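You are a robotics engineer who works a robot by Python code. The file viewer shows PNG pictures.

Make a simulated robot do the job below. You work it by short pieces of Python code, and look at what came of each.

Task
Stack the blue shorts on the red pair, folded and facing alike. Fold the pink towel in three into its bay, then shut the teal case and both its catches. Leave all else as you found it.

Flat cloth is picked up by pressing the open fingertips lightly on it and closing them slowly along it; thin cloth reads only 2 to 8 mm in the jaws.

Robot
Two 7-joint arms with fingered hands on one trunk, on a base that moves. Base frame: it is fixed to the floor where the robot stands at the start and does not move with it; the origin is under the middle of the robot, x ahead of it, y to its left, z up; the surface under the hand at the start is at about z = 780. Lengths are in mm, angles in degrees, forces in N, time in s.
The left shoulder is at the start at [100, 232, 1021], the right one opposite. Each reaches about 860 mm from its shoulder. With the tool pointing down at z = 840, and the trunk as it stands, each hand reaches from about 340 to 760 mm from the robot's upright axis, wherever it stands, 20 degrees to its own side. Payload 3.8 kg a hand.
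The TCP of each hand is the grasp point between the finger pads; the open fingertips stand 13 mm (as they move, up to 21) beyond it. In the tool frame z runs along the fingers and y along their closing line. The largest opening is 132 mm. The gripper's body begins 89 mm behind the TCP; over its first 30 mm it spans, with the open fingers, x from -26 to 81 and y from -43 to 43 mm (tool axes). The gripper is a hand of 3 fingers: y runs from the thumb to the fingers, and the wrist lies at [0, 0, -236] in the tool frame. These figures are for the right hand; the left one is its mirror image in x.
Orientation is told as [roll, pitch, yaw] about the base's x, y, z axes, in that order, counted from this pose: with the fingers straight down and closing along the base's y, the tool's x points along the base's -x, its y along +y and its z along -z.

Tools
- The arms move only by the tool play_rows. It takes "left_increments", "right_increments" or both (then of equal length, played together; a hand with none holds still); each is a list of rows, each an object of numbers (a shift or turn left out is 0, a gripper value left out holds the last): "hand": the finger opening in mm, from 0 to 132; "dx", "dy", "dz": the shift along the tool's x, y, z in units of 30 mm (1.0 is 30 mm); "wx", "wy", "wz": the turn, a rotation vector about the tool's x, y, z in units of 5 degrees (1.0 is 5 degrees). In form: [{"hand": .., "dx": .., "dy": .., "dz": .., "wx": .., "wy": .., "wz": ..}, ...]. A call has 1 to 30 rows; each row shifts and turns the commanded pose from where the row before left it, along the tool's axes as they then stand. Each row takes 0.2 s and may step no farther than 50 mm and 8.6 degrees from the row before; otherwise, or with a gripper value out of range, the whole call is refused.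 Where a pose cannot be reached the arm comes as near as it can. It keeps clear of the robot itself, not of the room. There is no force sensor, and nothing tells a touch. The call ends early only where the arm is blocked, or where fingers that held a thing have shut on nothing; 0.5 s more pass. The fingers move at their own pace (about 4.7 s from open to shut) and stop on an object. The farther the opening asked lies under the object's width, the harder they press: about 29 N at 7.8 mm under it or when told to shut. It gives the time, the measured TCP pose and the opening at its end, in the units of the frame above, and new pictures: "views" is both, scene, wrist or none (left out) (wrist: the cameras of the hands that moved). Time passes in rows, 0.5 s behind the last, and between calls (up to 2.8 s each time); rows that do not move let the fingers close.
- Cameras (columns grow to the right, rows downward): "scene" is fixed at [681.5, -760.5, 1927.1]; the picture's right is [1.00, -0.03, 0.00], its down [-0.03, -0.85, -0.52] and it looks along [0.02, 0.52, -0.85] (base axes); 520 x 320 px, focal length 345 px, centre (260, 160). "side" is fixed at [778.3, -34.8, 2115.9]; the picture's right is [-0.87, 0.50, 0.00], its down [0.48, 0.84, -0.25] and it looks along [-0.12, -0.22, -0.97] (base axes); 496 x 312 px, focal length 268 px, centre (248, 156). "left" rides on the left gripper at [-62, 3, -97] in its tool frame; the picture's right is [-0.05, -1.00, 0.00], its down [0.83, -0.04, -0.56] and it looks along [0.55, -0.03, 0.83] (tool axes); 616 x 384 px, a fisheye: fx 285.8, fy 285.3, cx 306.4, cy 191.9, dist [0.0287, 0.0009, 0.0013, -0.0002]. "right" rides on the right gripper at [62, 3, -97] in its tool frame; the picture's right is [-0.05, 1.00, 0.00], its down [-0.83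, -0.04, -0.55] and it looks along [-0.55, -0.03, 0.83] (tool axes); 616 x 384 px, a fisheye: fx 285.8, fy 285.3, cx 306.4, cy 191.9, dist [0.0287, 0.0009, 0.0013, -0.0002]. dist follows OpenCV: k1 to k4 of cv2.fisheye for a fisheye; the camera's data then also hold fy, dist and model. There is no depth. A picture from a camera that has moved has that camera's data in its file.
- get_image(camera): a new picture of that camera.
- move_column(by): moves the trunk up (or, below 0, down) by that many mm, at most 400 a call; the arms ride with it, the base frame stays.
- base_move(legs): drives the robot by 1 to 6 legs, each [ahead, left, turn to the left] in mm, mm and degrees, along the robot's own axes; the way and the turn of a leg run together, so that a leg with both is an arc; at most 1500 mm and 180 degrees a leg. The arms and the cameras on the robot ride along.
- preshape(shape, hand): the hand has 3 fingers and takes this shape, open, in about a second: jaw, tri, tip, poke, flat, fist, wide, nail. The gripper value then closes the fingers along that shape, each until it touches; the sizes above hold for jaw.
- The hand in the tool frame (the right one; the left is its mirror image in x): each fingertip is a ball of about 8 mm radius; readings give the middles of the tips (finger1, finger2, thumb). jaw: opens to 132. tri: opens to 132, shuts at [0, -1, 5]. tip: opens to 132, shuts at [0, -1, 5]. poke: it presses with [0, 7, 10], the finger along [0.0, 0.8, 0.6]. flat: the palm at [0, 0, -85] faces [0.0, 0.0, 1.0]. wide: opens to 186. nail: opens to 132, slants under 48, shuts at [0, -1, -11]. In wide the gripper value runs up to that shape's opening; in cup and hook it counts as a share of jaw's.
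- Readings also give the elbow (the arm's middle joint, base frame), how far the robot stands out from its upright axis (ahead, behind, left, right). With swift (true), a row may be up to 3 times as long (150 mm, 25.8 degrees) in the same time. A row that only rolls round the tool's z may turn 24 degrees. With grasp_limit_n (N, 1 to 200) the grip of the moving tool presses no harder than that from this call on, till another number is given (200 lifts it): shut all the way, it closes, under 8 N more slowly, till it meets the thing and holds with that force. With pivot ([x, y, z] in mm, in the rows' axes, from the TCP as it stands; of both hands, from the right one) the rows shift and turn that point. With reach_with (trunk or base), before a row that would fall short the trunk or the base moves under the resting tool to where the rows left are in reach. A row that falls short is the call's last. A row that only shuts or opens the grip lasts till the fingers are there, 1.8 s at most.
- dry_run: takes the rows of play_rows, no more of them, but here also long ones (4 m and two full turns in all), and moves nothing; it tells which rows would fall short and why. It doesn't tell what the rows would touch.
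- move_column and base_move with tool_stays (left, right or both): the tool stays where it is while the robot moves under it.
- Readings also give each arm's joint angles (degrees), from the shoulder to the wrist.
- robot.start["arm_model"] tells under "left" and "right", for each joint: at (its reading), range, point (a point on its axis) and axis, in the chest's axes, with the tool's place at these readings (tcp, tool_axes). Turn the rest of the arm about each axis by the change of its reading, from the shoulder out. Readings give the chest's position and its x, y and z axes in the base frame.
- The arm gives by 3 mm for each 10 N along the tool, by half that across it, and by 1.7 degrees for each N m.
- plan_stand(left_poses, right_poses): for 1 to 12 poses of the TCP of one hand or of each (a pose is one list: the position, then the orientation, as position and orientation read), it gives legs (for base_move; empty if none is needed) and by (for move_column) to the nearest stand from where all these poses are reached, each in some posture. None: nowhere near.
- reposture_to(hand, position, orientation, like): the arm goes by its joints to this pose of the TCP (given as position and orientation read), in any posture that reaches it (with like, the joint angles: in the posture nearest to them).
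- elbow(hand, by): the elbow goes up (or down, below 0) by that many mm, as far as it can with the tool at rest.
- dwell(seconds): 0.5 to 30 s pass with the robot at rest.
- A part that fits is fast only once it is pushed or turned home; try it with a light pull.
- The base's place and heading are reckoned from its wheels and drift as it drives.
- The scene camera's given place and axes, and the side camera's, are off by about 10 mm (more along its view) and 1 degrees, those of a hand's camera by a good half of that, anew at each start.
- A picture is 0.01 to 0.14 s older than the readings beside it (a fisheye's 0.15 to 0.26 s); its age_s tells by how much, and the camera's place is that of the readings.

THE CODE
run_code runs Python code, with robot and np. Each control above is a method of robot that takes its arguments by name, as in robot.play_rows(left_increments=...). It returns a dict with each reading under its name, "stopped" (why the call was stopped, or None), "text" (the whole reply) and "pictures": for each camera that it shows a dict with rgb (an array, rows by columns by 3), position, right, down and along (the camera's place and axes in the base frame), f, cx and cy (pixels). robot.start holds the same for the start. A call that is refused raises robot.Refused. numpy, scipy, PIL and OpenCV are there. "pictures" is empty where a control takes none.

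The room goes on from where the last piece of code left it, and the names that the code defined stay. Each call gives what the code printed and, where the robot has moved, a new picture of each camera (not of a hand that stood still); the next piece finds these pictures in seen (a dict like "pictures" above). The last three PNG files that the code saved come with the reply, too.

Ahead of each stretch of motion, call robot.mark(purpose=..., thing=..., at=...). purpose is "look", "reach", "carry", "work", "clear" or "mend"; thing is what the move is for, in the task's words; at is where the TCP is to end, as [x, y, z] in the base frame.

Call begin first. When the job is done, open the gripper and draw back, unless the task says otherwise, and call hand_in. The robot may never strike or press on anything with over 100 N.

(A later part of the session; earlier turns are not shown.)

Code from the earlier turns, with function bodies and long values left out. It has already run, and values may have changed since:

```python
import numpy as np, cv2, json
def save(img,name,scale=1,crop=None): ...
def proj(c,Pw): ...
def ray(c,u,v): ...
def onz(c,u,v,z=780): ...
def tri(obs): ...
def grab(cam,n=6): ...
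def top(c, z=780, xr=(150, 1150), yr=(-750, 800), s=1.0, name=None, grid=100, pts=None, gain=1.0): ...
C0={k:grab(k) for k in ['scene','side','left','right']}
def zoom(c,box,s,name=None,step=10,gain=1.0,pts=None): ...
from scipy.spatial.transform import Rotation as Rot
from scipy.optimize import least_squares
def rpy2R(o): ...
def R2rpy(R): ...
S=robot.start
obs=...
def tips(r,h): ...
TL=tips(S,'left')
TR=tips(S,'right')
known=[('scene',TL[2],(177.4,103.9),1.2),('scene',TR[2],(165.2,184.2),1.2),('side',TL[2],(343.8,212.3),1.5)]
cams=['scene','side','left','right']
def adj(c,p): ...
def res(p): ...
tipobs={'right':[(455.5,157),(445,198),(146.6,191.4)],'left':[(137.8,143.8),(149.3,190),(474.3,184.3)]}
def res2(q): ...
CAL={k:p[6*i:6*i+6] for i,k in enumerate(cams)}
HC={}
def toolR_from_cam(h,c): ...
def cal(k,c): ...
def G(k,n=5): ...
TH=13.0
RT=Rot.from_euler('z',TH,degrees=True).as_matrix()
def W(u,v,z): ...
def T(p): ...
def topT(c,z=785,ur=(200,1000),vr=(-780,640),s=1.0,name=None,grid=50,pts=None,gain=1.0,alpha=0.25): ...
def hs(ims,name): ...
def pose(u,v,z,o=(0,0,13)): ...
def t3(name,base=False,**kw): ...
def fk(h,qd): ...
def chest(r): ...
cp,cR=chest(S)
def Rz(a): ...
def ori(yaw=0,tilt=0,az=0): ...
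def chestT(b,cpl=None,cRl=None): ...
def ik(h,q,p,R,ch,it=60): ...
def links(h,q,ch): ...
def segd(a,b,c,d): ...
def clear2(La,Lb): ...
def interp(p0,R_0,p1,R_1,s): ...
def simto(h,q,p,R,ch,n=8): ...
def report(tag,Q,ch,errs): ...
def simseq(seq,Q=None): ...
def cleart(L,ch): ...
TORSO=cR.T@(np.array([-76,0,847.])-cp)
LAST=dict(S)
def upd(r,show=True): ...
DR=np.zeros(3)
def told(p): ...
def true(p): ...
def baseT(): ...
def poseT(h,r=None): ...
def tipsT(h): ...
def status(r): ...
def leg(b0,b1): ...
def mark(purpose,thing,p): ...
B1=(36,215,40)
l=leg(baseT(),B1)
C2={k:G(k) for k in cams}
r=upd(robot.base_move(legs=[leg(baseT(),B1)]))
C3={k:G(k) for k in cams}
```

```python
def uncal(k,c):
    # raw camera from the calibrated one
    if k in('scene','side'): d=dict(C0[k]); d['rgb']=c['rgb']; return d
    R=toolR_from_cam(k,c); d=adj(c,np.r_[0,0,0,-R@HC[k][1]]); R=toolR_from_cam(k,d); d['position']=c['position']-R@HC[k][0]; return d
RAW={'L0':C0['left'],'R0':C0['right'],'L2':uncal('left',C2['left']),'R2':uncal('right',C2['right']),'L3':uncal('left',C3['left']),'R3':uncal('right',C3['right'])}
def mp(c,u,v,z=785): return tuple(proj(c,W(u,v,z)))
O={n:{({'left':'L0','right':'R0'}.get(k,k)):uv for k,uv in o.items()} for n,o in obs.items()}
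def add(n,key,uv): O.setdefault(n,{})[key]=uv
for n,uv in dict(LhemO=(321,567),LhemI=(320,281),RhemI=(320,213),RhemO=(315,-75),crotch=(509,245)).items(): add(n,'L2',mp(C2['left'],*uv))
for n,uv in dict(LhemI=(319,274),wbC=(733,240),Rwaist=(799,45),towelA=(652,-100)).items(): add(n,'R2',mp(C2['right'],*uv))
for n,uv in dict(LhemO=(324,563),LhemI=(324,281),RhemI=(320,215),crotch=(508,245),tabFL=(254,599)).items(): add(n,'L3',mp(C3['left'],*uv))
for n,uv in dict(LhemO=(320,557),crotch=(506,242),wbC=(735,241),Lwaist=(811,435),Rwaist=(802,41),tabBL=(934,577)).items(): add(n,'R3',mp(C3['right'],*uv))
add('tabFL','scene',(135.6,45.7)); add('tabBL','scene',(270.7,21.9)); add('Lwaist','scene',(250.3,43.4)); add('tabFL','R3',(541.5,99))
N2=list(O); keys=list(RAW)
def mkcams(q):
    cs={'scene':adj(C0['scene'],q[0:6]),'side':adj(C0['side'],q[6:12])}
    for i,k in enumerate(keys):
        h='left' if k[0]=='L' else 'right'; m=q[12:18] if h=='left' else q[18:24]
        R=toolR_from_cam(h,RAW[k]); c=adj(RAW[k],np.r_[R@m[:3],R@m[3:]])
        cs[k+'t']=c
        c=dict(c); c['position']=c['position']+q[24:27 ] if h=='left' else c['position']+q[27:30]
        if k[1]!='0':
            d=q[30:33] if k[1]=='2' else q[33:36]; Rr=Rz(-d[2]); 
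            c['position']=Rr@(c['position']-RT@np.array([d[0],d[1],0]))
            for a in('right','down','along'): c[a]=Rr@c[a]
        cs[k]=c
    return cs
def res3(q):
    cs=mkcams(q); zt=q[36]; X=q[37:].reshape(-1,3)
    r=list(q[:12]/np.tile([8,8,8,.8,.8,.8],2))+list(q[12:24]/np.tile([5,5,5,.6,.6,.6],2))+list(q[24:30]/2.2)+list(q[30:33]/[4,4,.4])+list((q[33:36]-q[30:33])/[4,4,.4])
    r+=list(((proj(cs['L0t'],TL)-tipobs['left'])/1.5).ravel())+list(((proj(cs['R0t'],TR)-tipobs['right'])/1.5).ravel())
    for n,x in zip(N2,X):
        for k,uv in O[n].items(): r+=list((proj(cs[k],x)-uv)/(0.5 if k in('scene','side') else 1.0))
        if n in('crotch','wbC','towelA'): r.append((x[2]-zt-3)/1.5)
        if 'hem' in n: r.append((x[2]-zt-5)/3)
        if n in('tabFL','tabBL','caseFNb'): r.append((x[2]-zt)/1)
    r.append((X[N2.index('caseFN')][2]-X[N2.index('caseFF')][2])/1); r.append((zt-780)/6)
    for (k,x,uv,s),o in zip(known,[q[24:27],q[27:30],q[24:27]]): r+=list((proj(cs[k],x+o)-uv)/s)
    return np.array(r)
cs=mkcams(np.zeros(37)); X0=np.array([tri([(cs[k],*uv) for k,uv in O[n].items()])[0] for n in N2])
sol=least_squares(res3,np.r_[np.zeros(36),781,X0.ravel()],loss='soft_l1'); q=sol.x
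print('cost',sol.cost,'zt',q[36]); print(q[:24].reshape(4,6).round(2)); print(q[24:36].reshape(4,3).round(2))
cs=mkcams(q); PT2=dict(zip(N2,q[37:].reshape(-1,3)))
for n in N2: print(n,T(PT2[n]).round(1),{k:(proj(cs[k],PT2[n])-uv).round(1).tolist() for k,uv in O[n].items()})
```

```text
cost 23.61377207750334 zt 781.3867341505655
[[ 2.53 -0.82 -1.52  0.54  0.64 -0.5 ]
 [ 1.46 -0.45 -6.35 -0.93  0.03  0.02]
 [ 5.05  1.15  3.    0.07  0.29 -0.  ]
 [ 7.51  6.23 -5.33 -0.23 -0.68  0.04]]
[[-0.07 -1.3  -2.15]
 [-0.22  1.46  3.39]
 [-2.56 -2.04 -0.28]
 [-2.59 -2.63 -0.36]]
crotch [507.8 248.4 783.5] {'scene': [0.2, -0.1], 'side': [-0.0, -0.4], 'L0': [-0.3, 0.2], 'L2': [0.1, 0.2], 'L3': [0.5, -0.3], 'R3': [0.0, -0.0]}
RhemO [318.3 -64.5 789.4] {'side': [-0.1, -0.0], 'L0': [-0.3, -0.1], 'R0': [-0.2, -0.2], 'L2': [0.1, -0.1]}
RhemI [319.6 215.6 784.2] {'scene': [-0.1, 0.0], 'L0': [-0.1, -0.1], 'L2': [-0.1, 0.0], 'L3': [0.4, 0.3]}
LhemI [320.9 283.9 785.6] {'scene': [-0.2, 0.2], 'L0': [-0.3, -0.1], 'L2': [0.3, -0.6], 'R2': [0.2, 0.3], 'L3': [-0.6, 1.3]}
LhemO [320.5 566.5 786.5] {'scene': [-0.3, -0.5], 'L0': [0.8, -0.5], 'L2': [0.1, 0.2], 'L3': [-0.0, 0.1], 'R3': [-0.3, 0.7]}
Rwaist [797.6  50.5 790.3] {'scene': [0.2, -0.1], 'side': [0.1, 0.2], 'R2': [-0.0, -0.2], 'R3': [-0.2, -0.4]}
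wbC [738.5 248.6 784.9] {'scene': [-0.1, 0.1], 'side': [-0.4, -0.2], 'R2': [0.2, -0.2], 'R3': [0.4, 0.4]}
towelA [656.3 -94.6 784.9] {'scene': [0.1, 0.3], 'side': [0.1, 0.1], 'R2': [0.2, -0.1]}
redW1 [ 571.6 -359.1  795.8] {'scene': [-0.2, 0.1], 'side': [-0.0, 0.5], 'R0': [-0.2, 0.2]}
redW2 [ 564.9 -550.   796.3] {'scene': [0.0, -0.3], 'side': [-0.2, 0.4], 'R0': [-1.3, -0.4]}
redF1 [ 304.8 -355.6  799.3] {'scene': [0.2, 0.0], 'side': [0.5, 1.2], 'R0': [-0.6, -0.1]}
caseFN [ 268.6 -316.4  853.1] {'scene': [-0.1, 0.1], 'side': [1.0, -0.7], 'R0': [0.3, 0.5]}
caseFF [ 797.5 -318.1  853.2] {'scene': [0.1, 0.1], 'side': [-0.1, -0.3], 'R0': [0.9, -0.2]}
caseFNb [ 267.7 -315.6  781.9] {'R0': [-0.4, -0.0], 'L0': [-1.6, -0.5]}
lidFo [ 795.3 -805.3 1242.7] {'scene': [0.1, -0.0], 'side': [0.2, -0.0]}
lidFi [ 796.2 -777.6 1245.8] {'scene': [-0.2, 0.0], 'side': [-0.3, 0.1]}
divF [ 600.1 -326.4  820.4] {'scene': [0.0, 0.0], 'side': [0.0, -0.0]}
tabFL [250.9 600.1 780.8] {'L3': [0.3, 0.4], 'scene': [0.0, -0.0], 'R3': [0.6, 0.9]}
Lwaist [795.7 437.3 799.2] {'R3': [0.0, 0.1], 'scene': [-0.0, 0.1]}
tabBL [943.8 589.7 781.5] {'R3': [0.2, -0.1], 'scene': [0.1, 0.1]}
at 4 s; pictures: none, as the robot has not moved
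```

```python
from scipy.interpolate import PchipInterpolator, CubicSpline
CAL['scene']=q[0:6].copy(); CAL['side']=q[6:12].copy(); HC={'left':(q[12:15].copy(),q[15:18].copy()),'right':(q[18:21].copy(),q[21:24].copy())}
DR[:]=q[33:36]; ZT=781.4
def cal(k,c):
    if k in('scene','side'): return adj(c,CAL[k])
    R=toolR_from_cam(k,c); c=adj(c,np.r_[R@HC[k][0],R@HC[k][1]])
    c['position']=RT@true(T(c['position']))
    for a in('right','down','along'): c[a]=Rz(-DR[2])@c[a]
    return c
CMD={}
def sync(hs_=('left','right')):
    for h in hs_: CMD[h]=(np.array(LAST[h+'_position'],float),rpy2R(LAST[h+'_orientation']))
def cmdT(h): return true(T(CMD[h][0])), Rz(-DR[2])@RT.T@CMD[h][1]
def ease(s,a=0.25):
    # trapezoid speed profile
    s=np.asarray(s,float); v=1/(1-a)
    return np.where(s<a,0.5*v*s*s/a,np.where(s>1-a,1-0.5*v*(1-s)**2/a,v*(s-a/2)))
def curve(h,wps,n,ts=None,a=0.25):
    """wps: list of (p,R) in T; returns n poses on a smooth curve from the commanded pose"""
    p0,R_0=cmdT(h); Ps=[p0]+[np.asarray(w[0],float) for w in wps]; Rs=[R_0]+[w[1] if w[1] is not None else None for w in wps]
    for i in range(1,len(Rs)):
        if Rs[i] is None: Rs[i]=Rs[i-1]
    ang=[Rot.from_matrix(Rs[i+1]@Rs[i].T).as_rotvec() for i in range(len(wps))]
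    if ts is None:
        d=[max(np.linalg.norm(Ps[i+1]-Ps[i]),5*np.degrees(np.linalg.norm(ang[i])),1e-3) for i in range(len(wps))]; ts=np.cumsum(d)/np.sum(d)
    t=np.r_[0,ts]; f=PchipInterpolator(t,np.array(Ps)); s=ease(np.arange(1,n+1)/n,a) if a else np.arange(1,n+1)/n; out=[]
    for x in s:
        x=min(x,1); i=min(np.searchsorted(t,x,side='right')-1,len(wps)-1); k=(x-t[i])/(t[i+1]-t[i])
        out.append((f(x),Rot.from_rotvec(ang[i]*k).as_matrix()@Rs[i]))
    return out
def mkrows(h,poses,hand=None):
    p,R=CMD[h]; rows=[]; seq=[]
    for i,(pt,Rt) in enumerate(poses):
        p1=RT@told(pt); R1=RT@Rz(DR[2])@Rt
        d=R.T@(p1-p)/30; w=np.degrees(Rot.from_matrix(R.T@R1).as_rotvec())/5
        row=dict(dx=float(d[0]),dy=float(d[1]),dz=float(d[2]),wx=float(w[0]),wy=float(w[1]),wz=float(w[2]))
        g=hand[i] if isinstance(hand,(list,tuple,np.ndarray)) else (hand if i==0 else None)
        if g is not None: row['hand']=float(g)
        rows.append(row); p,R=p1,R1; seq.append((p,R))
    return rows,seq
def play(L=None,R=None,gl=None,gr=None,dry=False,**kw):
    args={}; seqs={}
    for h,ps,g in(('left',L,gl),('right',R,gr)):
        if ps is not None: args[h+'_increments'],seqs[h]=mkrows(h,ps,g)
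    mx=max(30*np.linalg.norm([r['dx'],r['dy'],r['dz']]) for v in args.values() for r in v); mw=max(5*np.linalg.norm([r['wx'],r['wy'],r['wz']]) for v in args.values() for r in v)
    d=robot.dry_run(**args); bad='would fall short' in d['text']
    if dry or bad:
        print('DRY max step %.0f mm %.1f deg:'%(mx,mw),d['text']); return None
    r=robot.play_rows(**args,**kw); upd(r)
    for h in seqs:
        CMD[h]=seqs[h][-1]; print('  ',h,'meas-cmd',(poseT(h)[0]-cmdT(h)[0]).round(1),'tips',LAST[h+'_fingertips'])
    return r
def base(b1,**kw):
    old={h:(np.array(LAST[h+'_position'],float),rpy2R(LAST[h+'_orientation'])) for h in('left','right')}
    legs=[]; b=baseT()
    for x in (b1 if isinstance(b1,list) else [b1]): legs.append(leg(b,x)); b=np.array(x,float)
    r=upd(robot.base_move(legs=legs,**kw)); sync(); return r
sync()
pL=np.array([345,538,835.]); pR=np.array([775,417,840.]); oL=ori(0); oR=ori(0,4,0)
Lp=curve('left',[((335,545,880),ori(6)),(pL,oL)],17); Rp=curve('right',[((740,410,890),ori(6,4,0)),(pR,oR)],17)
mark('reach','blue shorts',pL)
r=play(Lp,Rp,44,44)
```

```text
t 8.1 stopped None base [ 36.4 224.2  40.5] chest z 1008.8
  left [344.  538.7 834.7] rpy [-0.1 -0.   0.3] gap 44.8 q [129, 53, -81, 113, -78, 86, -43] elb [ 121.  738. 1088.]
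  right [774.7 417.  840.4] rpy [ 0.  -3.9  0.1] gap 44.5 q [126, 60, -92, 51, 102, -87, -32] elb [ 574.  181. 1074.]
   left meas-cmd [-1.   0.7 -0.3] tips [[-11.9, 30.0, 4.5], [12.5, 29.8, 4.7], [0.0, -31.1, 4.0]]
   right meas-cmd [-0.3 -0.   0.4] tips [[11.9, 30.3, 5.6], [-12.6, 30.1, 4.7], [0.5, -31.0, 4.5]]
at 8 s; pictures: scene, right, left, side
```

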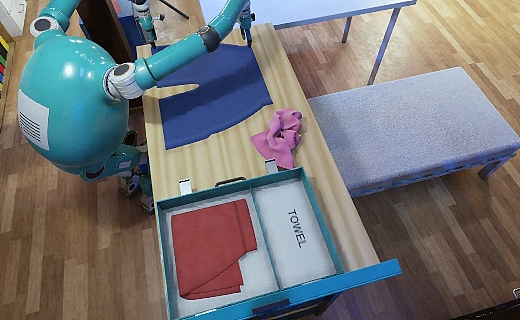

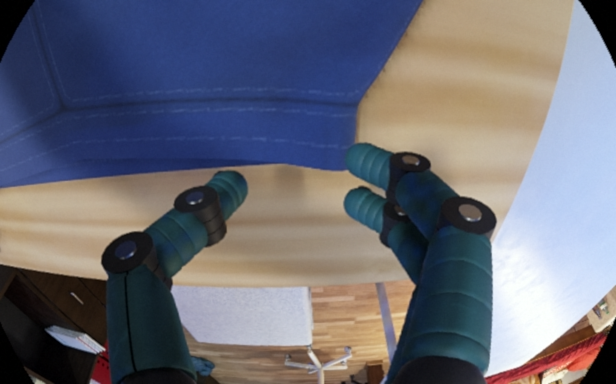

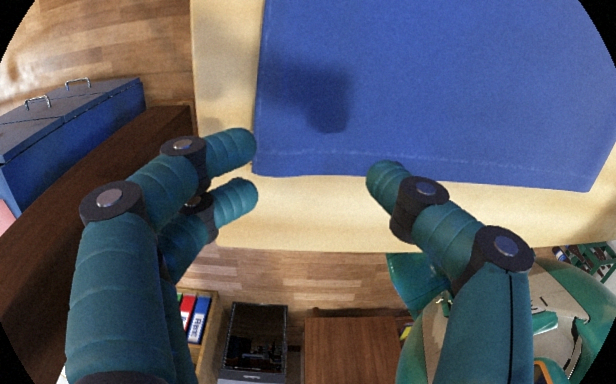

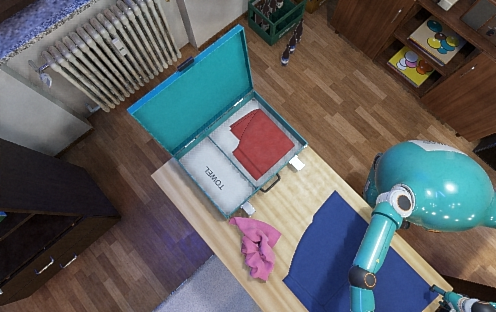

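```python
def handmap(h,z,half=90,s=4,c=None,ctr=None,extra=[],gain=1.0):
    c=c or G(h); p=poseT(h)[0] if ctr is None else ctr
    return topT(c,z=z,ur=(int(p[0]-half),int(p[0]+half)),vr=(int(p[1]-half),int(p[1]+half)),s=s,grid=20,pts=list(tipsT(h))+list(extra),gain=gain)
C4={k:G(k) for k in cams}
hs([handmap('left',785,c=C4['left']),handmap('right',788,c=C4['right'])],'z1.png')
for h in('left','right'): print(tipsT(h).round(1))
print(T(tri([(C4['right'],347,171),(cal('right',RAW['R3']),*O['Lwaist']['R3'])])[0]))
print(T(tri([(C4['left'],252,172),(cal('left',RAW['L3']),*O['LhemO']['L3'])])[0]))
```

```text
[[355.8 568.8 830.1]
 [331.4 568.4 829.9]
 [344.1 507.6 830.8]]
[[763.2 447.3 834. ]
 [787.6 447.1 836.6]
 [774.5 386.  835.9]]
[804.55747654 443.10295094 787.01822105]
[320.9543811  569.07028177 790.88530976]
at 8 s; pictures: z1.png
```

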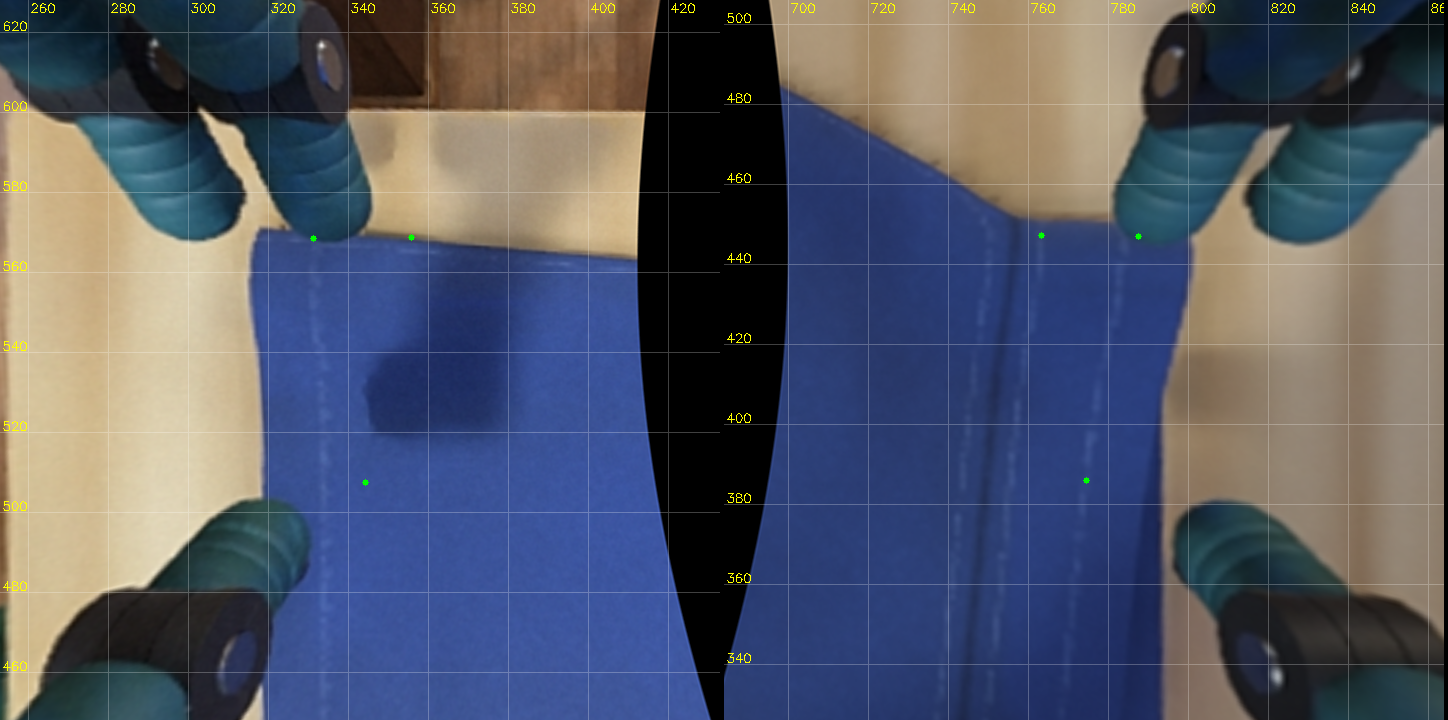

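```python
pL=np.array([346,542.5,795.]); pR=np.array([775,425,795.]); oR=ori(0,2,0)
mark('reach','blue shorts',pL)
r=play(curve('left',[((346,542.5,815),oL),(pL,oL)],6),curve('right',[((775,425,818),oR),(pR,oR)],6))
```

```text
t 9.6 stopped None base [ 36.4 224.2  40.5] chest z 1010.3
  left [345.3 543.1 796.6] rpy [-0.2 -0.1  0.2] gap 44.9 q [125, 52, -84, 113, -82, 82, -43] elb [ 123.  740. 1071.]
  right [773.9 426.  795.4] rpy [ 0.1 -2.1  0.1] gap 44.5 q [120, 57, -90, 46, 103, -84, -34] elb [ 575.  196. 1048.]
   left meas-cmd [-0.7  0.6  1.6] tips [[-11.9, 30.0, 4.5], [12.5, 29.8, 4.7], [0.0, -31.1, 4.0]]
   right meas-cmd [-1.1  1.   0.4] tips [[11.9, 30.3, 5.6], [-12.6, 30.1, 4.7], [0.5, -31.0, 4.5]]
at 10 s; pictures: scene, right, left, side
```

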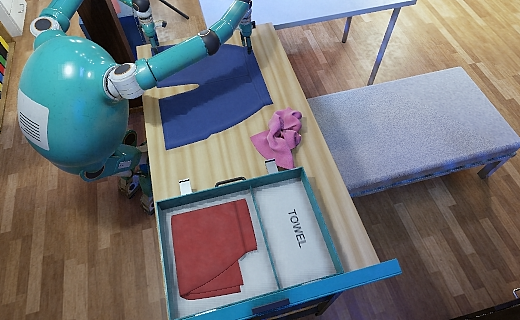

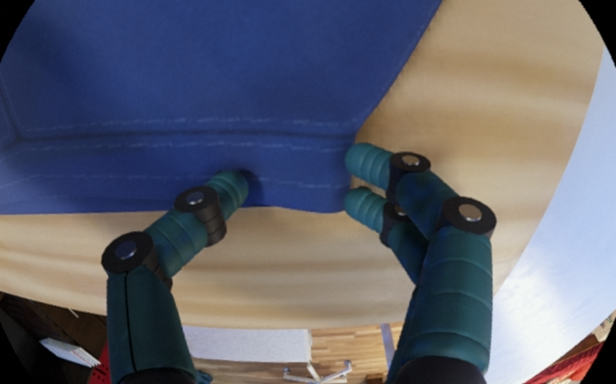

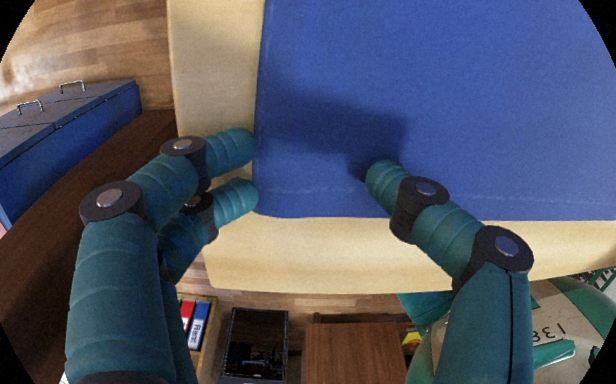

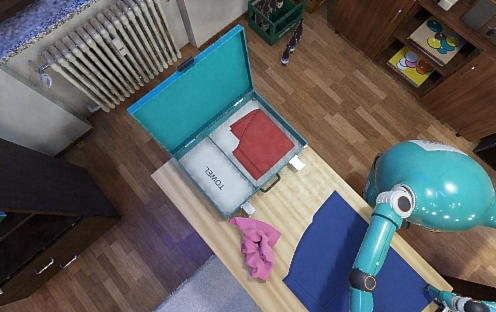

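```python
pR=np.array([775,425,792.])
r=play(None,curve('right',[(pR,oR)],2))
```

```text
t 10.3 stopped None base [ 36.5 224.2  40.5] chest z 1010.3
  left [345.2 543.2 797. ] rpy [-0.3 -0.1  0.2] gap 44.0 q [125, 52, -84, 113, -82, 82, -43] elb [ 122.  740. 1071.]
  right [774.4 425.7 794.3] rpy [ 0.1 -2.1  0.1] gap 43.8 q [120, 57, -90, 46, 103, -84, -34] elb [ 575.  196. 1048.]
   right meas-cmd [-0.6  0.7  2.3] tips [[11.9, 30.3, 5.6], [-12.6, 30.1, 4.7], [0.5, -31.0, 4.5]]
at 10 s; pictures: scene, side
```

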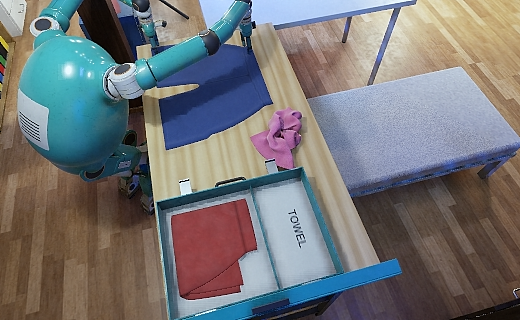

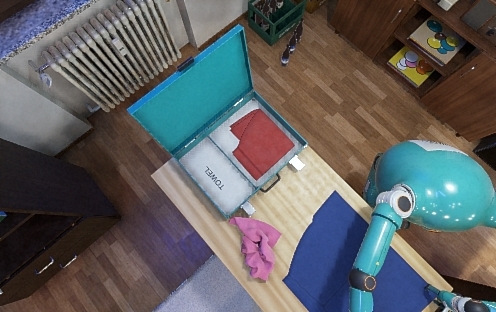

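```python
def hold(h,n): return [cmdT(h)]*n
mark('work','blue shorts',pL)
g=[38,32,26,20,14,7,0,0]
r=play(hold('left',8),hold('right',8),g,g)
```

```text
t 14.4 stopped None base [ 36.5 224.2  40.5] chest z 1010.2
  left [345.7 543.4 795.9] rpy [-0.1 -0.   0.3] gap 9.5 q [125, 52, -84, 113, -82, 82, -43] elb [ 123.  740. 1070.]
  right [774.1 425.7 792.9] rpy [ 0.1 -2.   0.1] gap 8.7 q [120, 57, -90, 47, 103, -84, -34] elb [ 575.  196. 1047.]
   left meas-cmd [-0.3  0.9  0.9] tips [[-12.3, 7.4, 2.9], [11.8, 8.3, 2.6], [0.4, -5.4, 0.4]]
   right meas-cmd [-0.9  0.7  0.9] tips [[11.7, 7.2, 4.2], [-11.7, 8.0, 3.4], [0.7, -5.5, -0.8]]
at 14 s; pictures: scene, right, left, side
```

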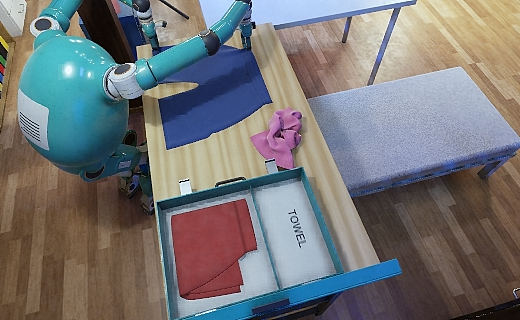

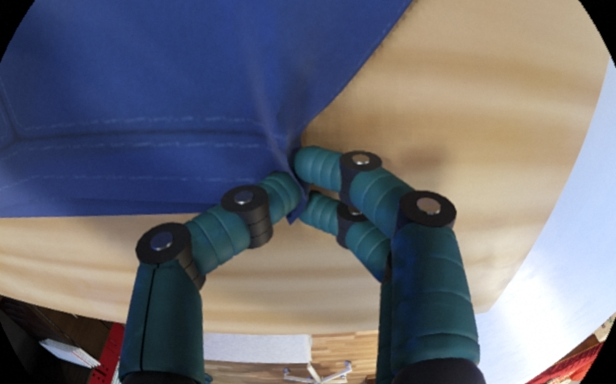

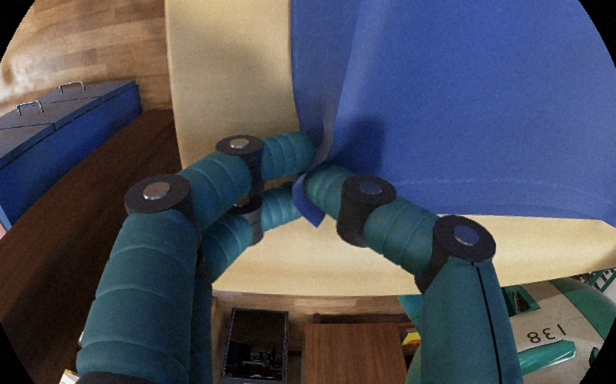

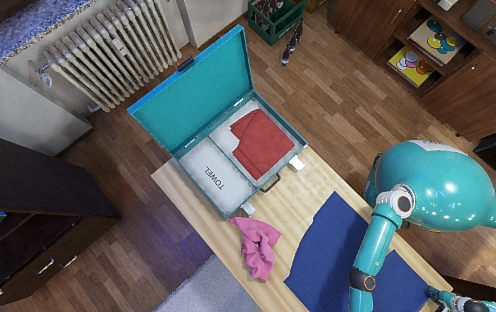

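```python
C5={k:G(k) for k in cams}
hs([zoom(C5['left'],(230,80,400,260),5,step=0,gain=1.2),zoom(C5['right'],(220,80,390,260),5,step=0,gain=1.5)],'z1.png')
hs([topT(C5['scene'],ur=(230,900),vr=(-120,620),s=1.1),topT(C5['side'],ur=(230,900),vr=(-120,620),s=1.1)],'z2.png')
```

```text
at 14 s; pictures: z1.png, z2.png
```

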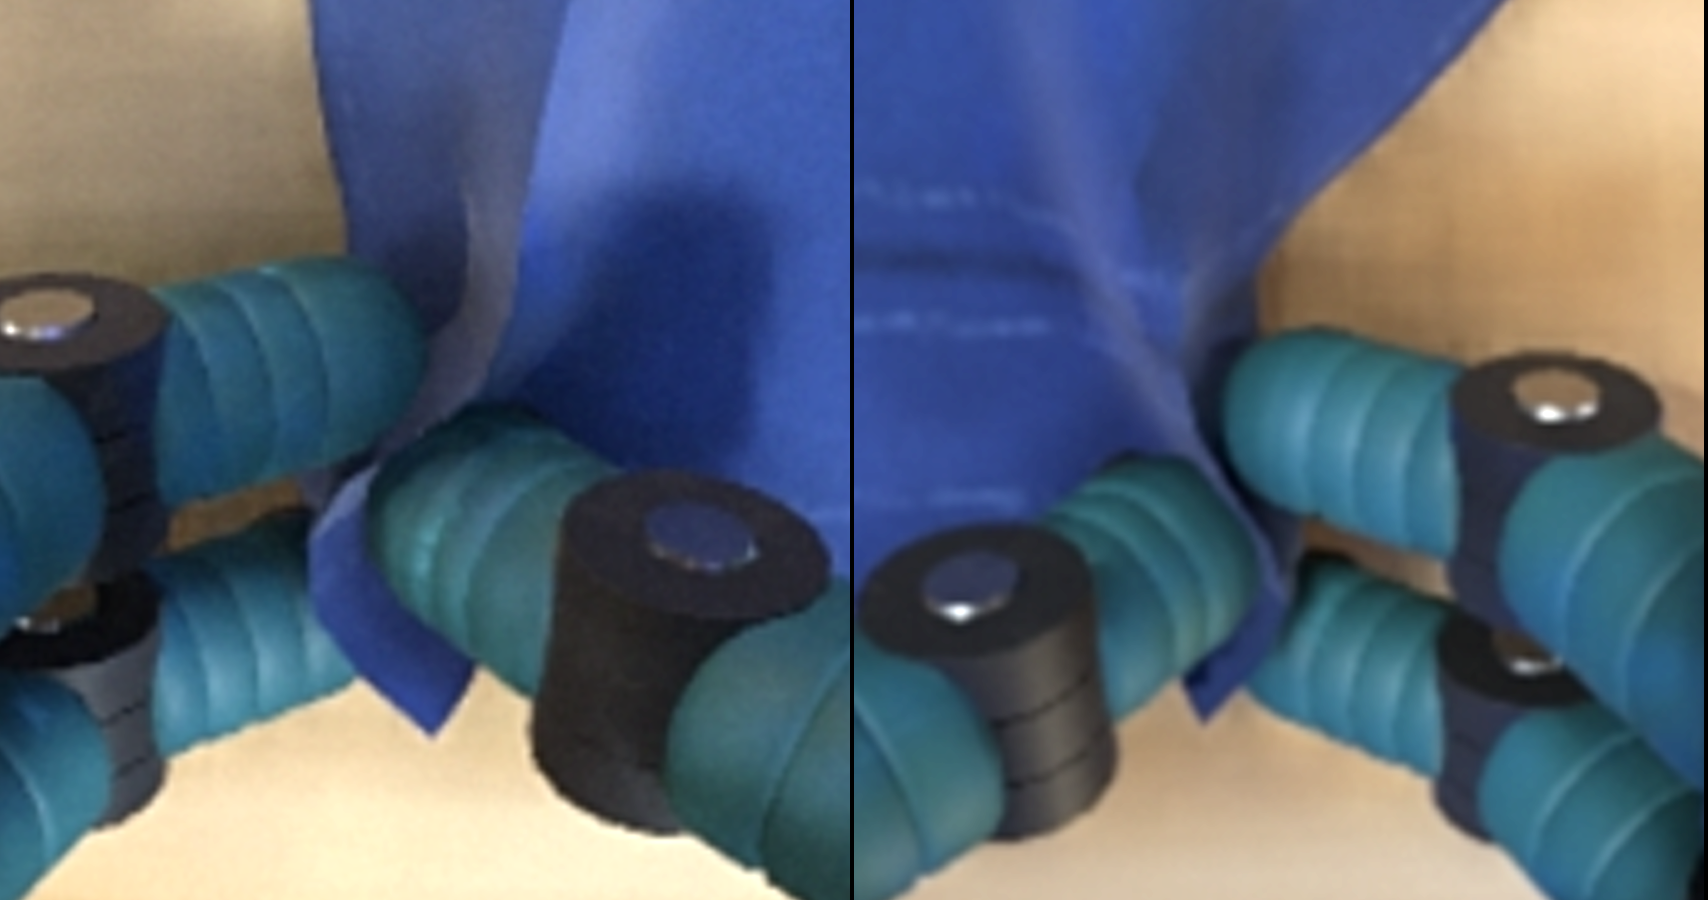

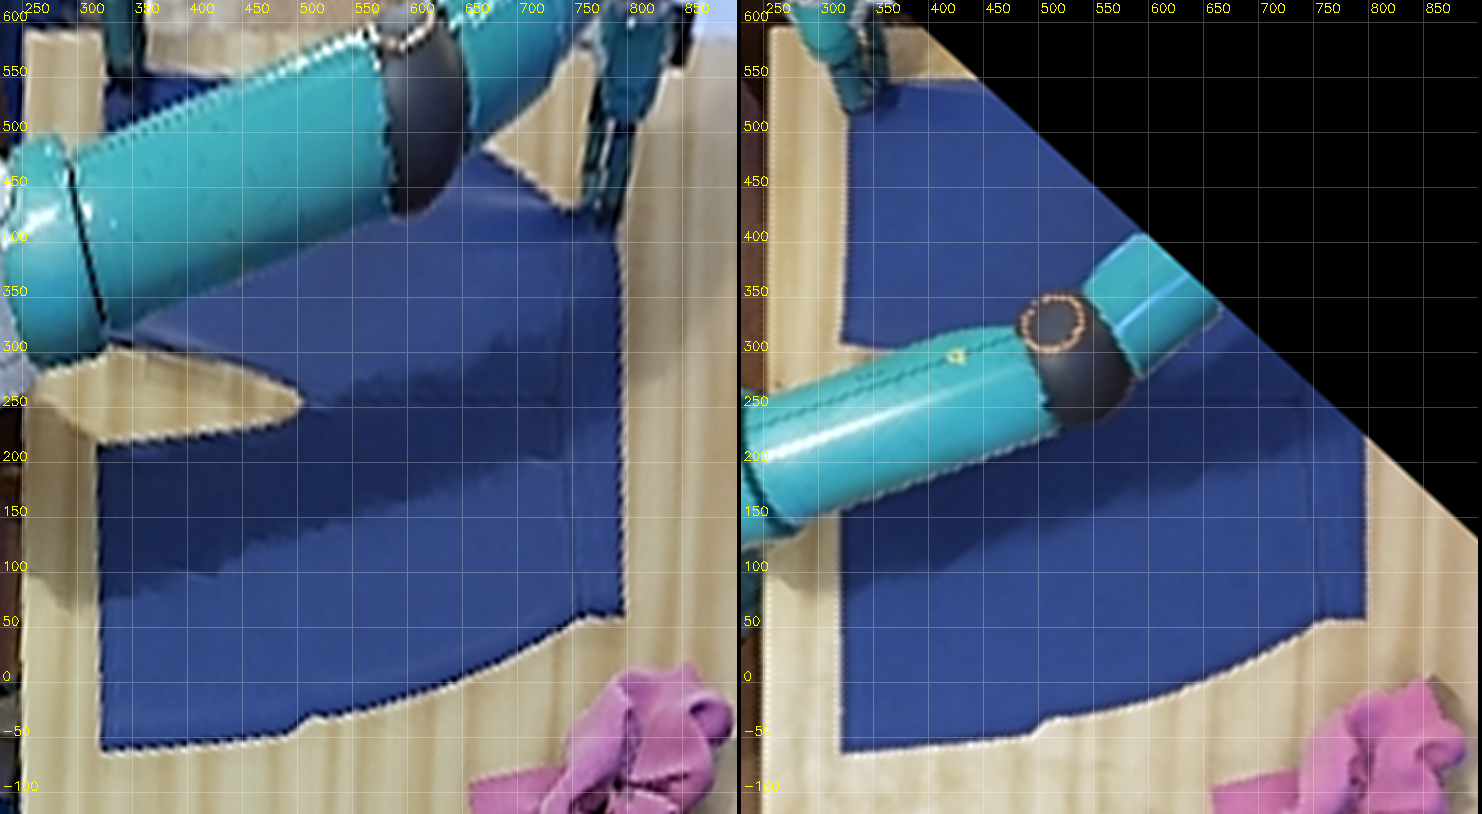

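```python
def Qnow(): return {h:np.array(LAST[h+'_joint angles'],float) for h in('left','right')}
def ride(b0,b1,p,R):
    Rr=Rz(b1[2]-b0[2]); return np.array([b1[0],b1[1],0])+Rr@(np.asarray(p,float)-np.array([b0[0],b0[1],0])),Rr@R
b1=baseT(); B2=(50,-118,50)
liftL=((358,402,955),ori(-4)); liftR=((782,366,878),ori(-4,6,0))
oL2=ride(b1,B2,*liftL); oR2=ride(b1,B2,*liftR); print(oL2[0].round(0),oR2[0].round(0))
Q=simseq([('lift',b1,{'left':liftL,'right':liftR}),('over',B2,{'left':oL2,'right':oR2}),
 ('down',B2,{'left':((345,-28,800),ori(0,15,90)),'right':((776,88,800),ori(0,25,90))})],Qnow())
```

```text
[338. 111. 955.] [762. 145. 878.]
lift arms 186 torso 201 374
    left err [0. 0.] q [145.0, 35.0, -73.0, 102.0, -64.0, 93.0, -34.0] elbow [188.0, 646.0, 1161.0]
    right err [0. 0.] q [128.0, 70.0, -91.0, 61.0, 100.0, -89.0, -28.0] elbow [576.0, 129.0, 1094.0]
over arms 186 torso 201 374
    left err [0. 0.] q [145.0, 35.0, -73.0, 102.0, -64.0, 93.0, -34.0] elbow [129.0, 323.0, 1161.0]
    right err [0. 0.] q [128.0, 70.0, -91.0, 61.0, 100.0, -89.0, -28.0] elbow [598.0, -123.0, 1094.0]
down arms 10 torso 98 373
    left err [0. 0.] q [148.0, 2.0, -86.0, 97.0, -77.0, 85.0, -16.0] elbow [236.0, 175.0, 1117.0]
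    right err [0. 0.] q [109.0, 92.0, -86.0, 79.0, 117.0, -58.0, -35.0] elbow [607.0, -254.0, 1062.0]
at 14 s; pictures: none, as the robot has not moved
```

```python
B2=(50,-148,50)
liftL=((358,415,950),ori(-4)); liftR=((782,380,870),ori(-4,6,0))
mark('work','blue shorts',liftL[0])
r=play(curve('left',[((348,525,835),ori(0)),liftL],11),curve('right',[((776,418,815),ori(0,3,0)),liftR],11))
```

```text
t 17.1 stopped None base [ 36.4 224.2  40.5] chest z 1008.2
  left [356.9 415.8 950.4] rpy [-0.4 -0.1 -3.9] gap 7.8 q [144, 38, -73, 104, -64, 93, -35] elb [ 181.  657. 1157.]
  right [781.  380.2 870.3] rpy [ 0.4 -5.7 -3.7] gap 7.8 q [128, 68, -92, 59, 101, -88, -28] elb [ 578.  142. 1091.]
   left meas-cmd [-1.1  0.8  0.4] tips [[-12.3, 7.4, 2.9], [12.3, 6.9, 3.3], [0.4, -5.4, 0.4]]
   right meas-cmd [-1.   0.2  0.3] tips [[12.5, 6.6, 2.9], [-11.8, 5.9, 3.4], [0.7, -5.5, -0.8]]
at 17 s; pictures: scene, right, left, side
```

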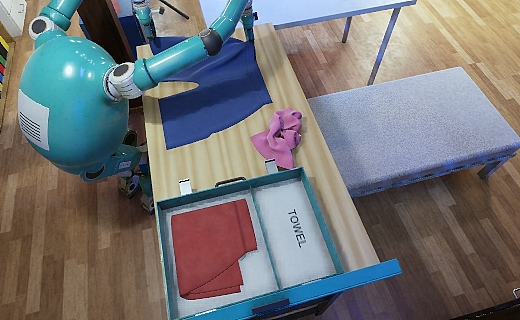

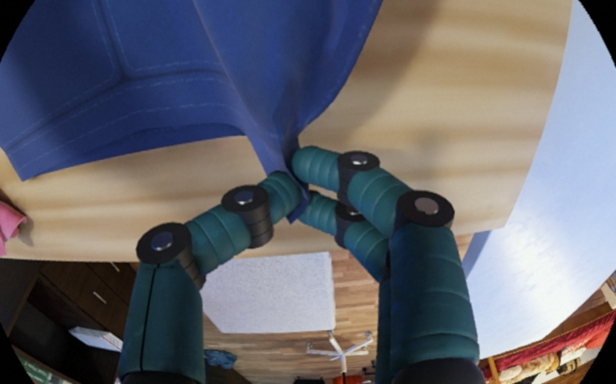

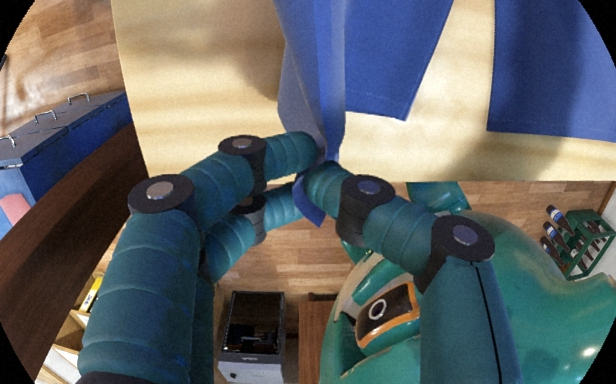

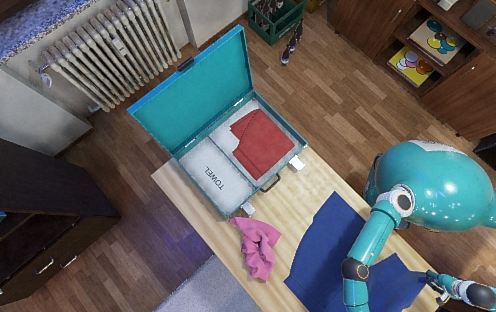

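```python
def maps(name,ks=('scene','side'),z=785,ur=(230,900),vr=(-120,620),s=1.1,gain=1.2,**kw):
    cs={k:G(k) for k in ks}; hs([topT(cs[k],z=z,ur=ur,vr=vr,s=s,gain=gain,**kw) for k in ks],name); return cs
c=maps('z1.png',gain=1.4); c2=maps('z2.png',('left','right'),gain=1.2)
```

```text
at 17 s; pictures: z1.png, z2.png
```

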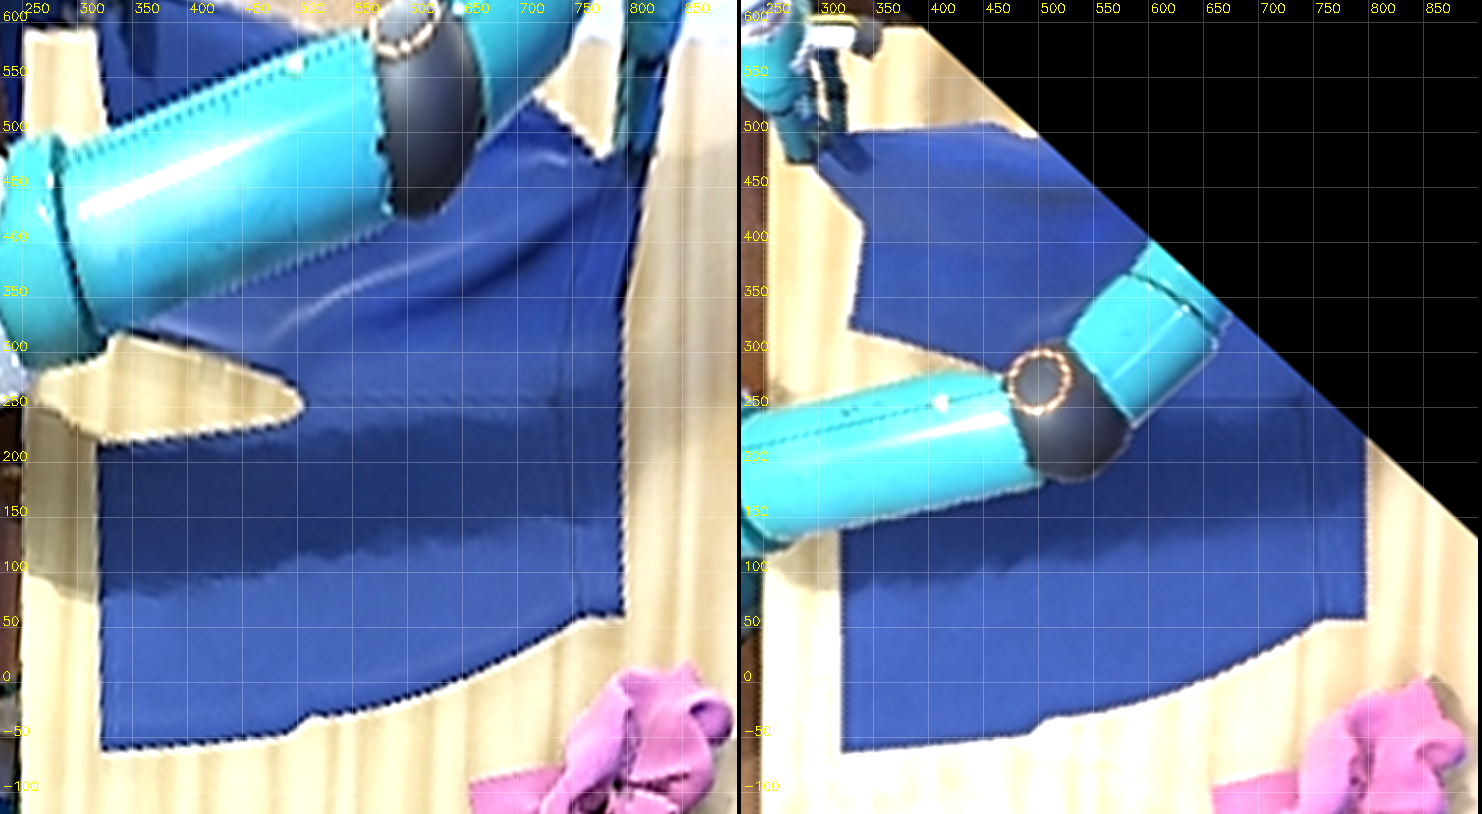

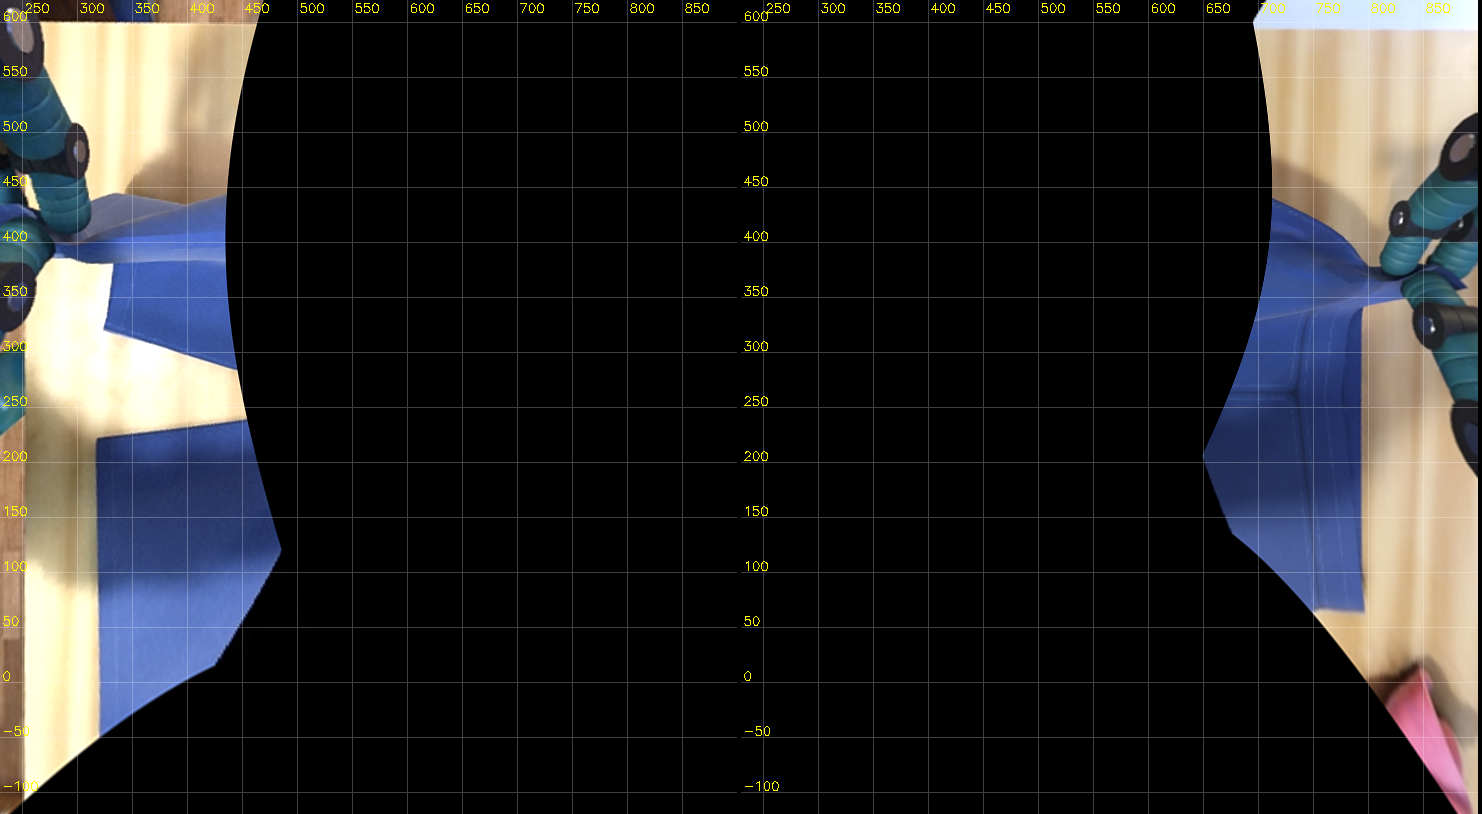

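```python
b1=baseT(); eL=ride(b1,B2,*poseT('left'))[0]; print(eL,ride(b1,B2,*poseT('right'))[0])
mark('work','blue shorts',eL)
r=base(B2)
c=maps('z1.png',gain=1.4); c2=maps('z2.png',('left','right'),gain=1.2,vr=(-350,400))
```

```text
[334.30739314  94.07923538 950.4       ] [758.43243239 129.29458838 870.3       ]
t 20.5 stopped None base [  49.9 -145.5   50.1] chest z 1008.1
  left [334.2  99.4 949.9] rpy [-0.  -0.2  5.8] gap 7.8 q [144, 38, -73, 104, -64, 93, -35] elb [ 121.  307. 1158.]
  right [757.9 136.1 870. ] rpy [ 0.4 -5.7  6. ] gap 7.6 q [128, 68, -92, 59, 101, -88, -28] elb [ 598. -134. 1091.]
at 21 s; pictures: scene, right, left, side, z1.png, z2.png
```

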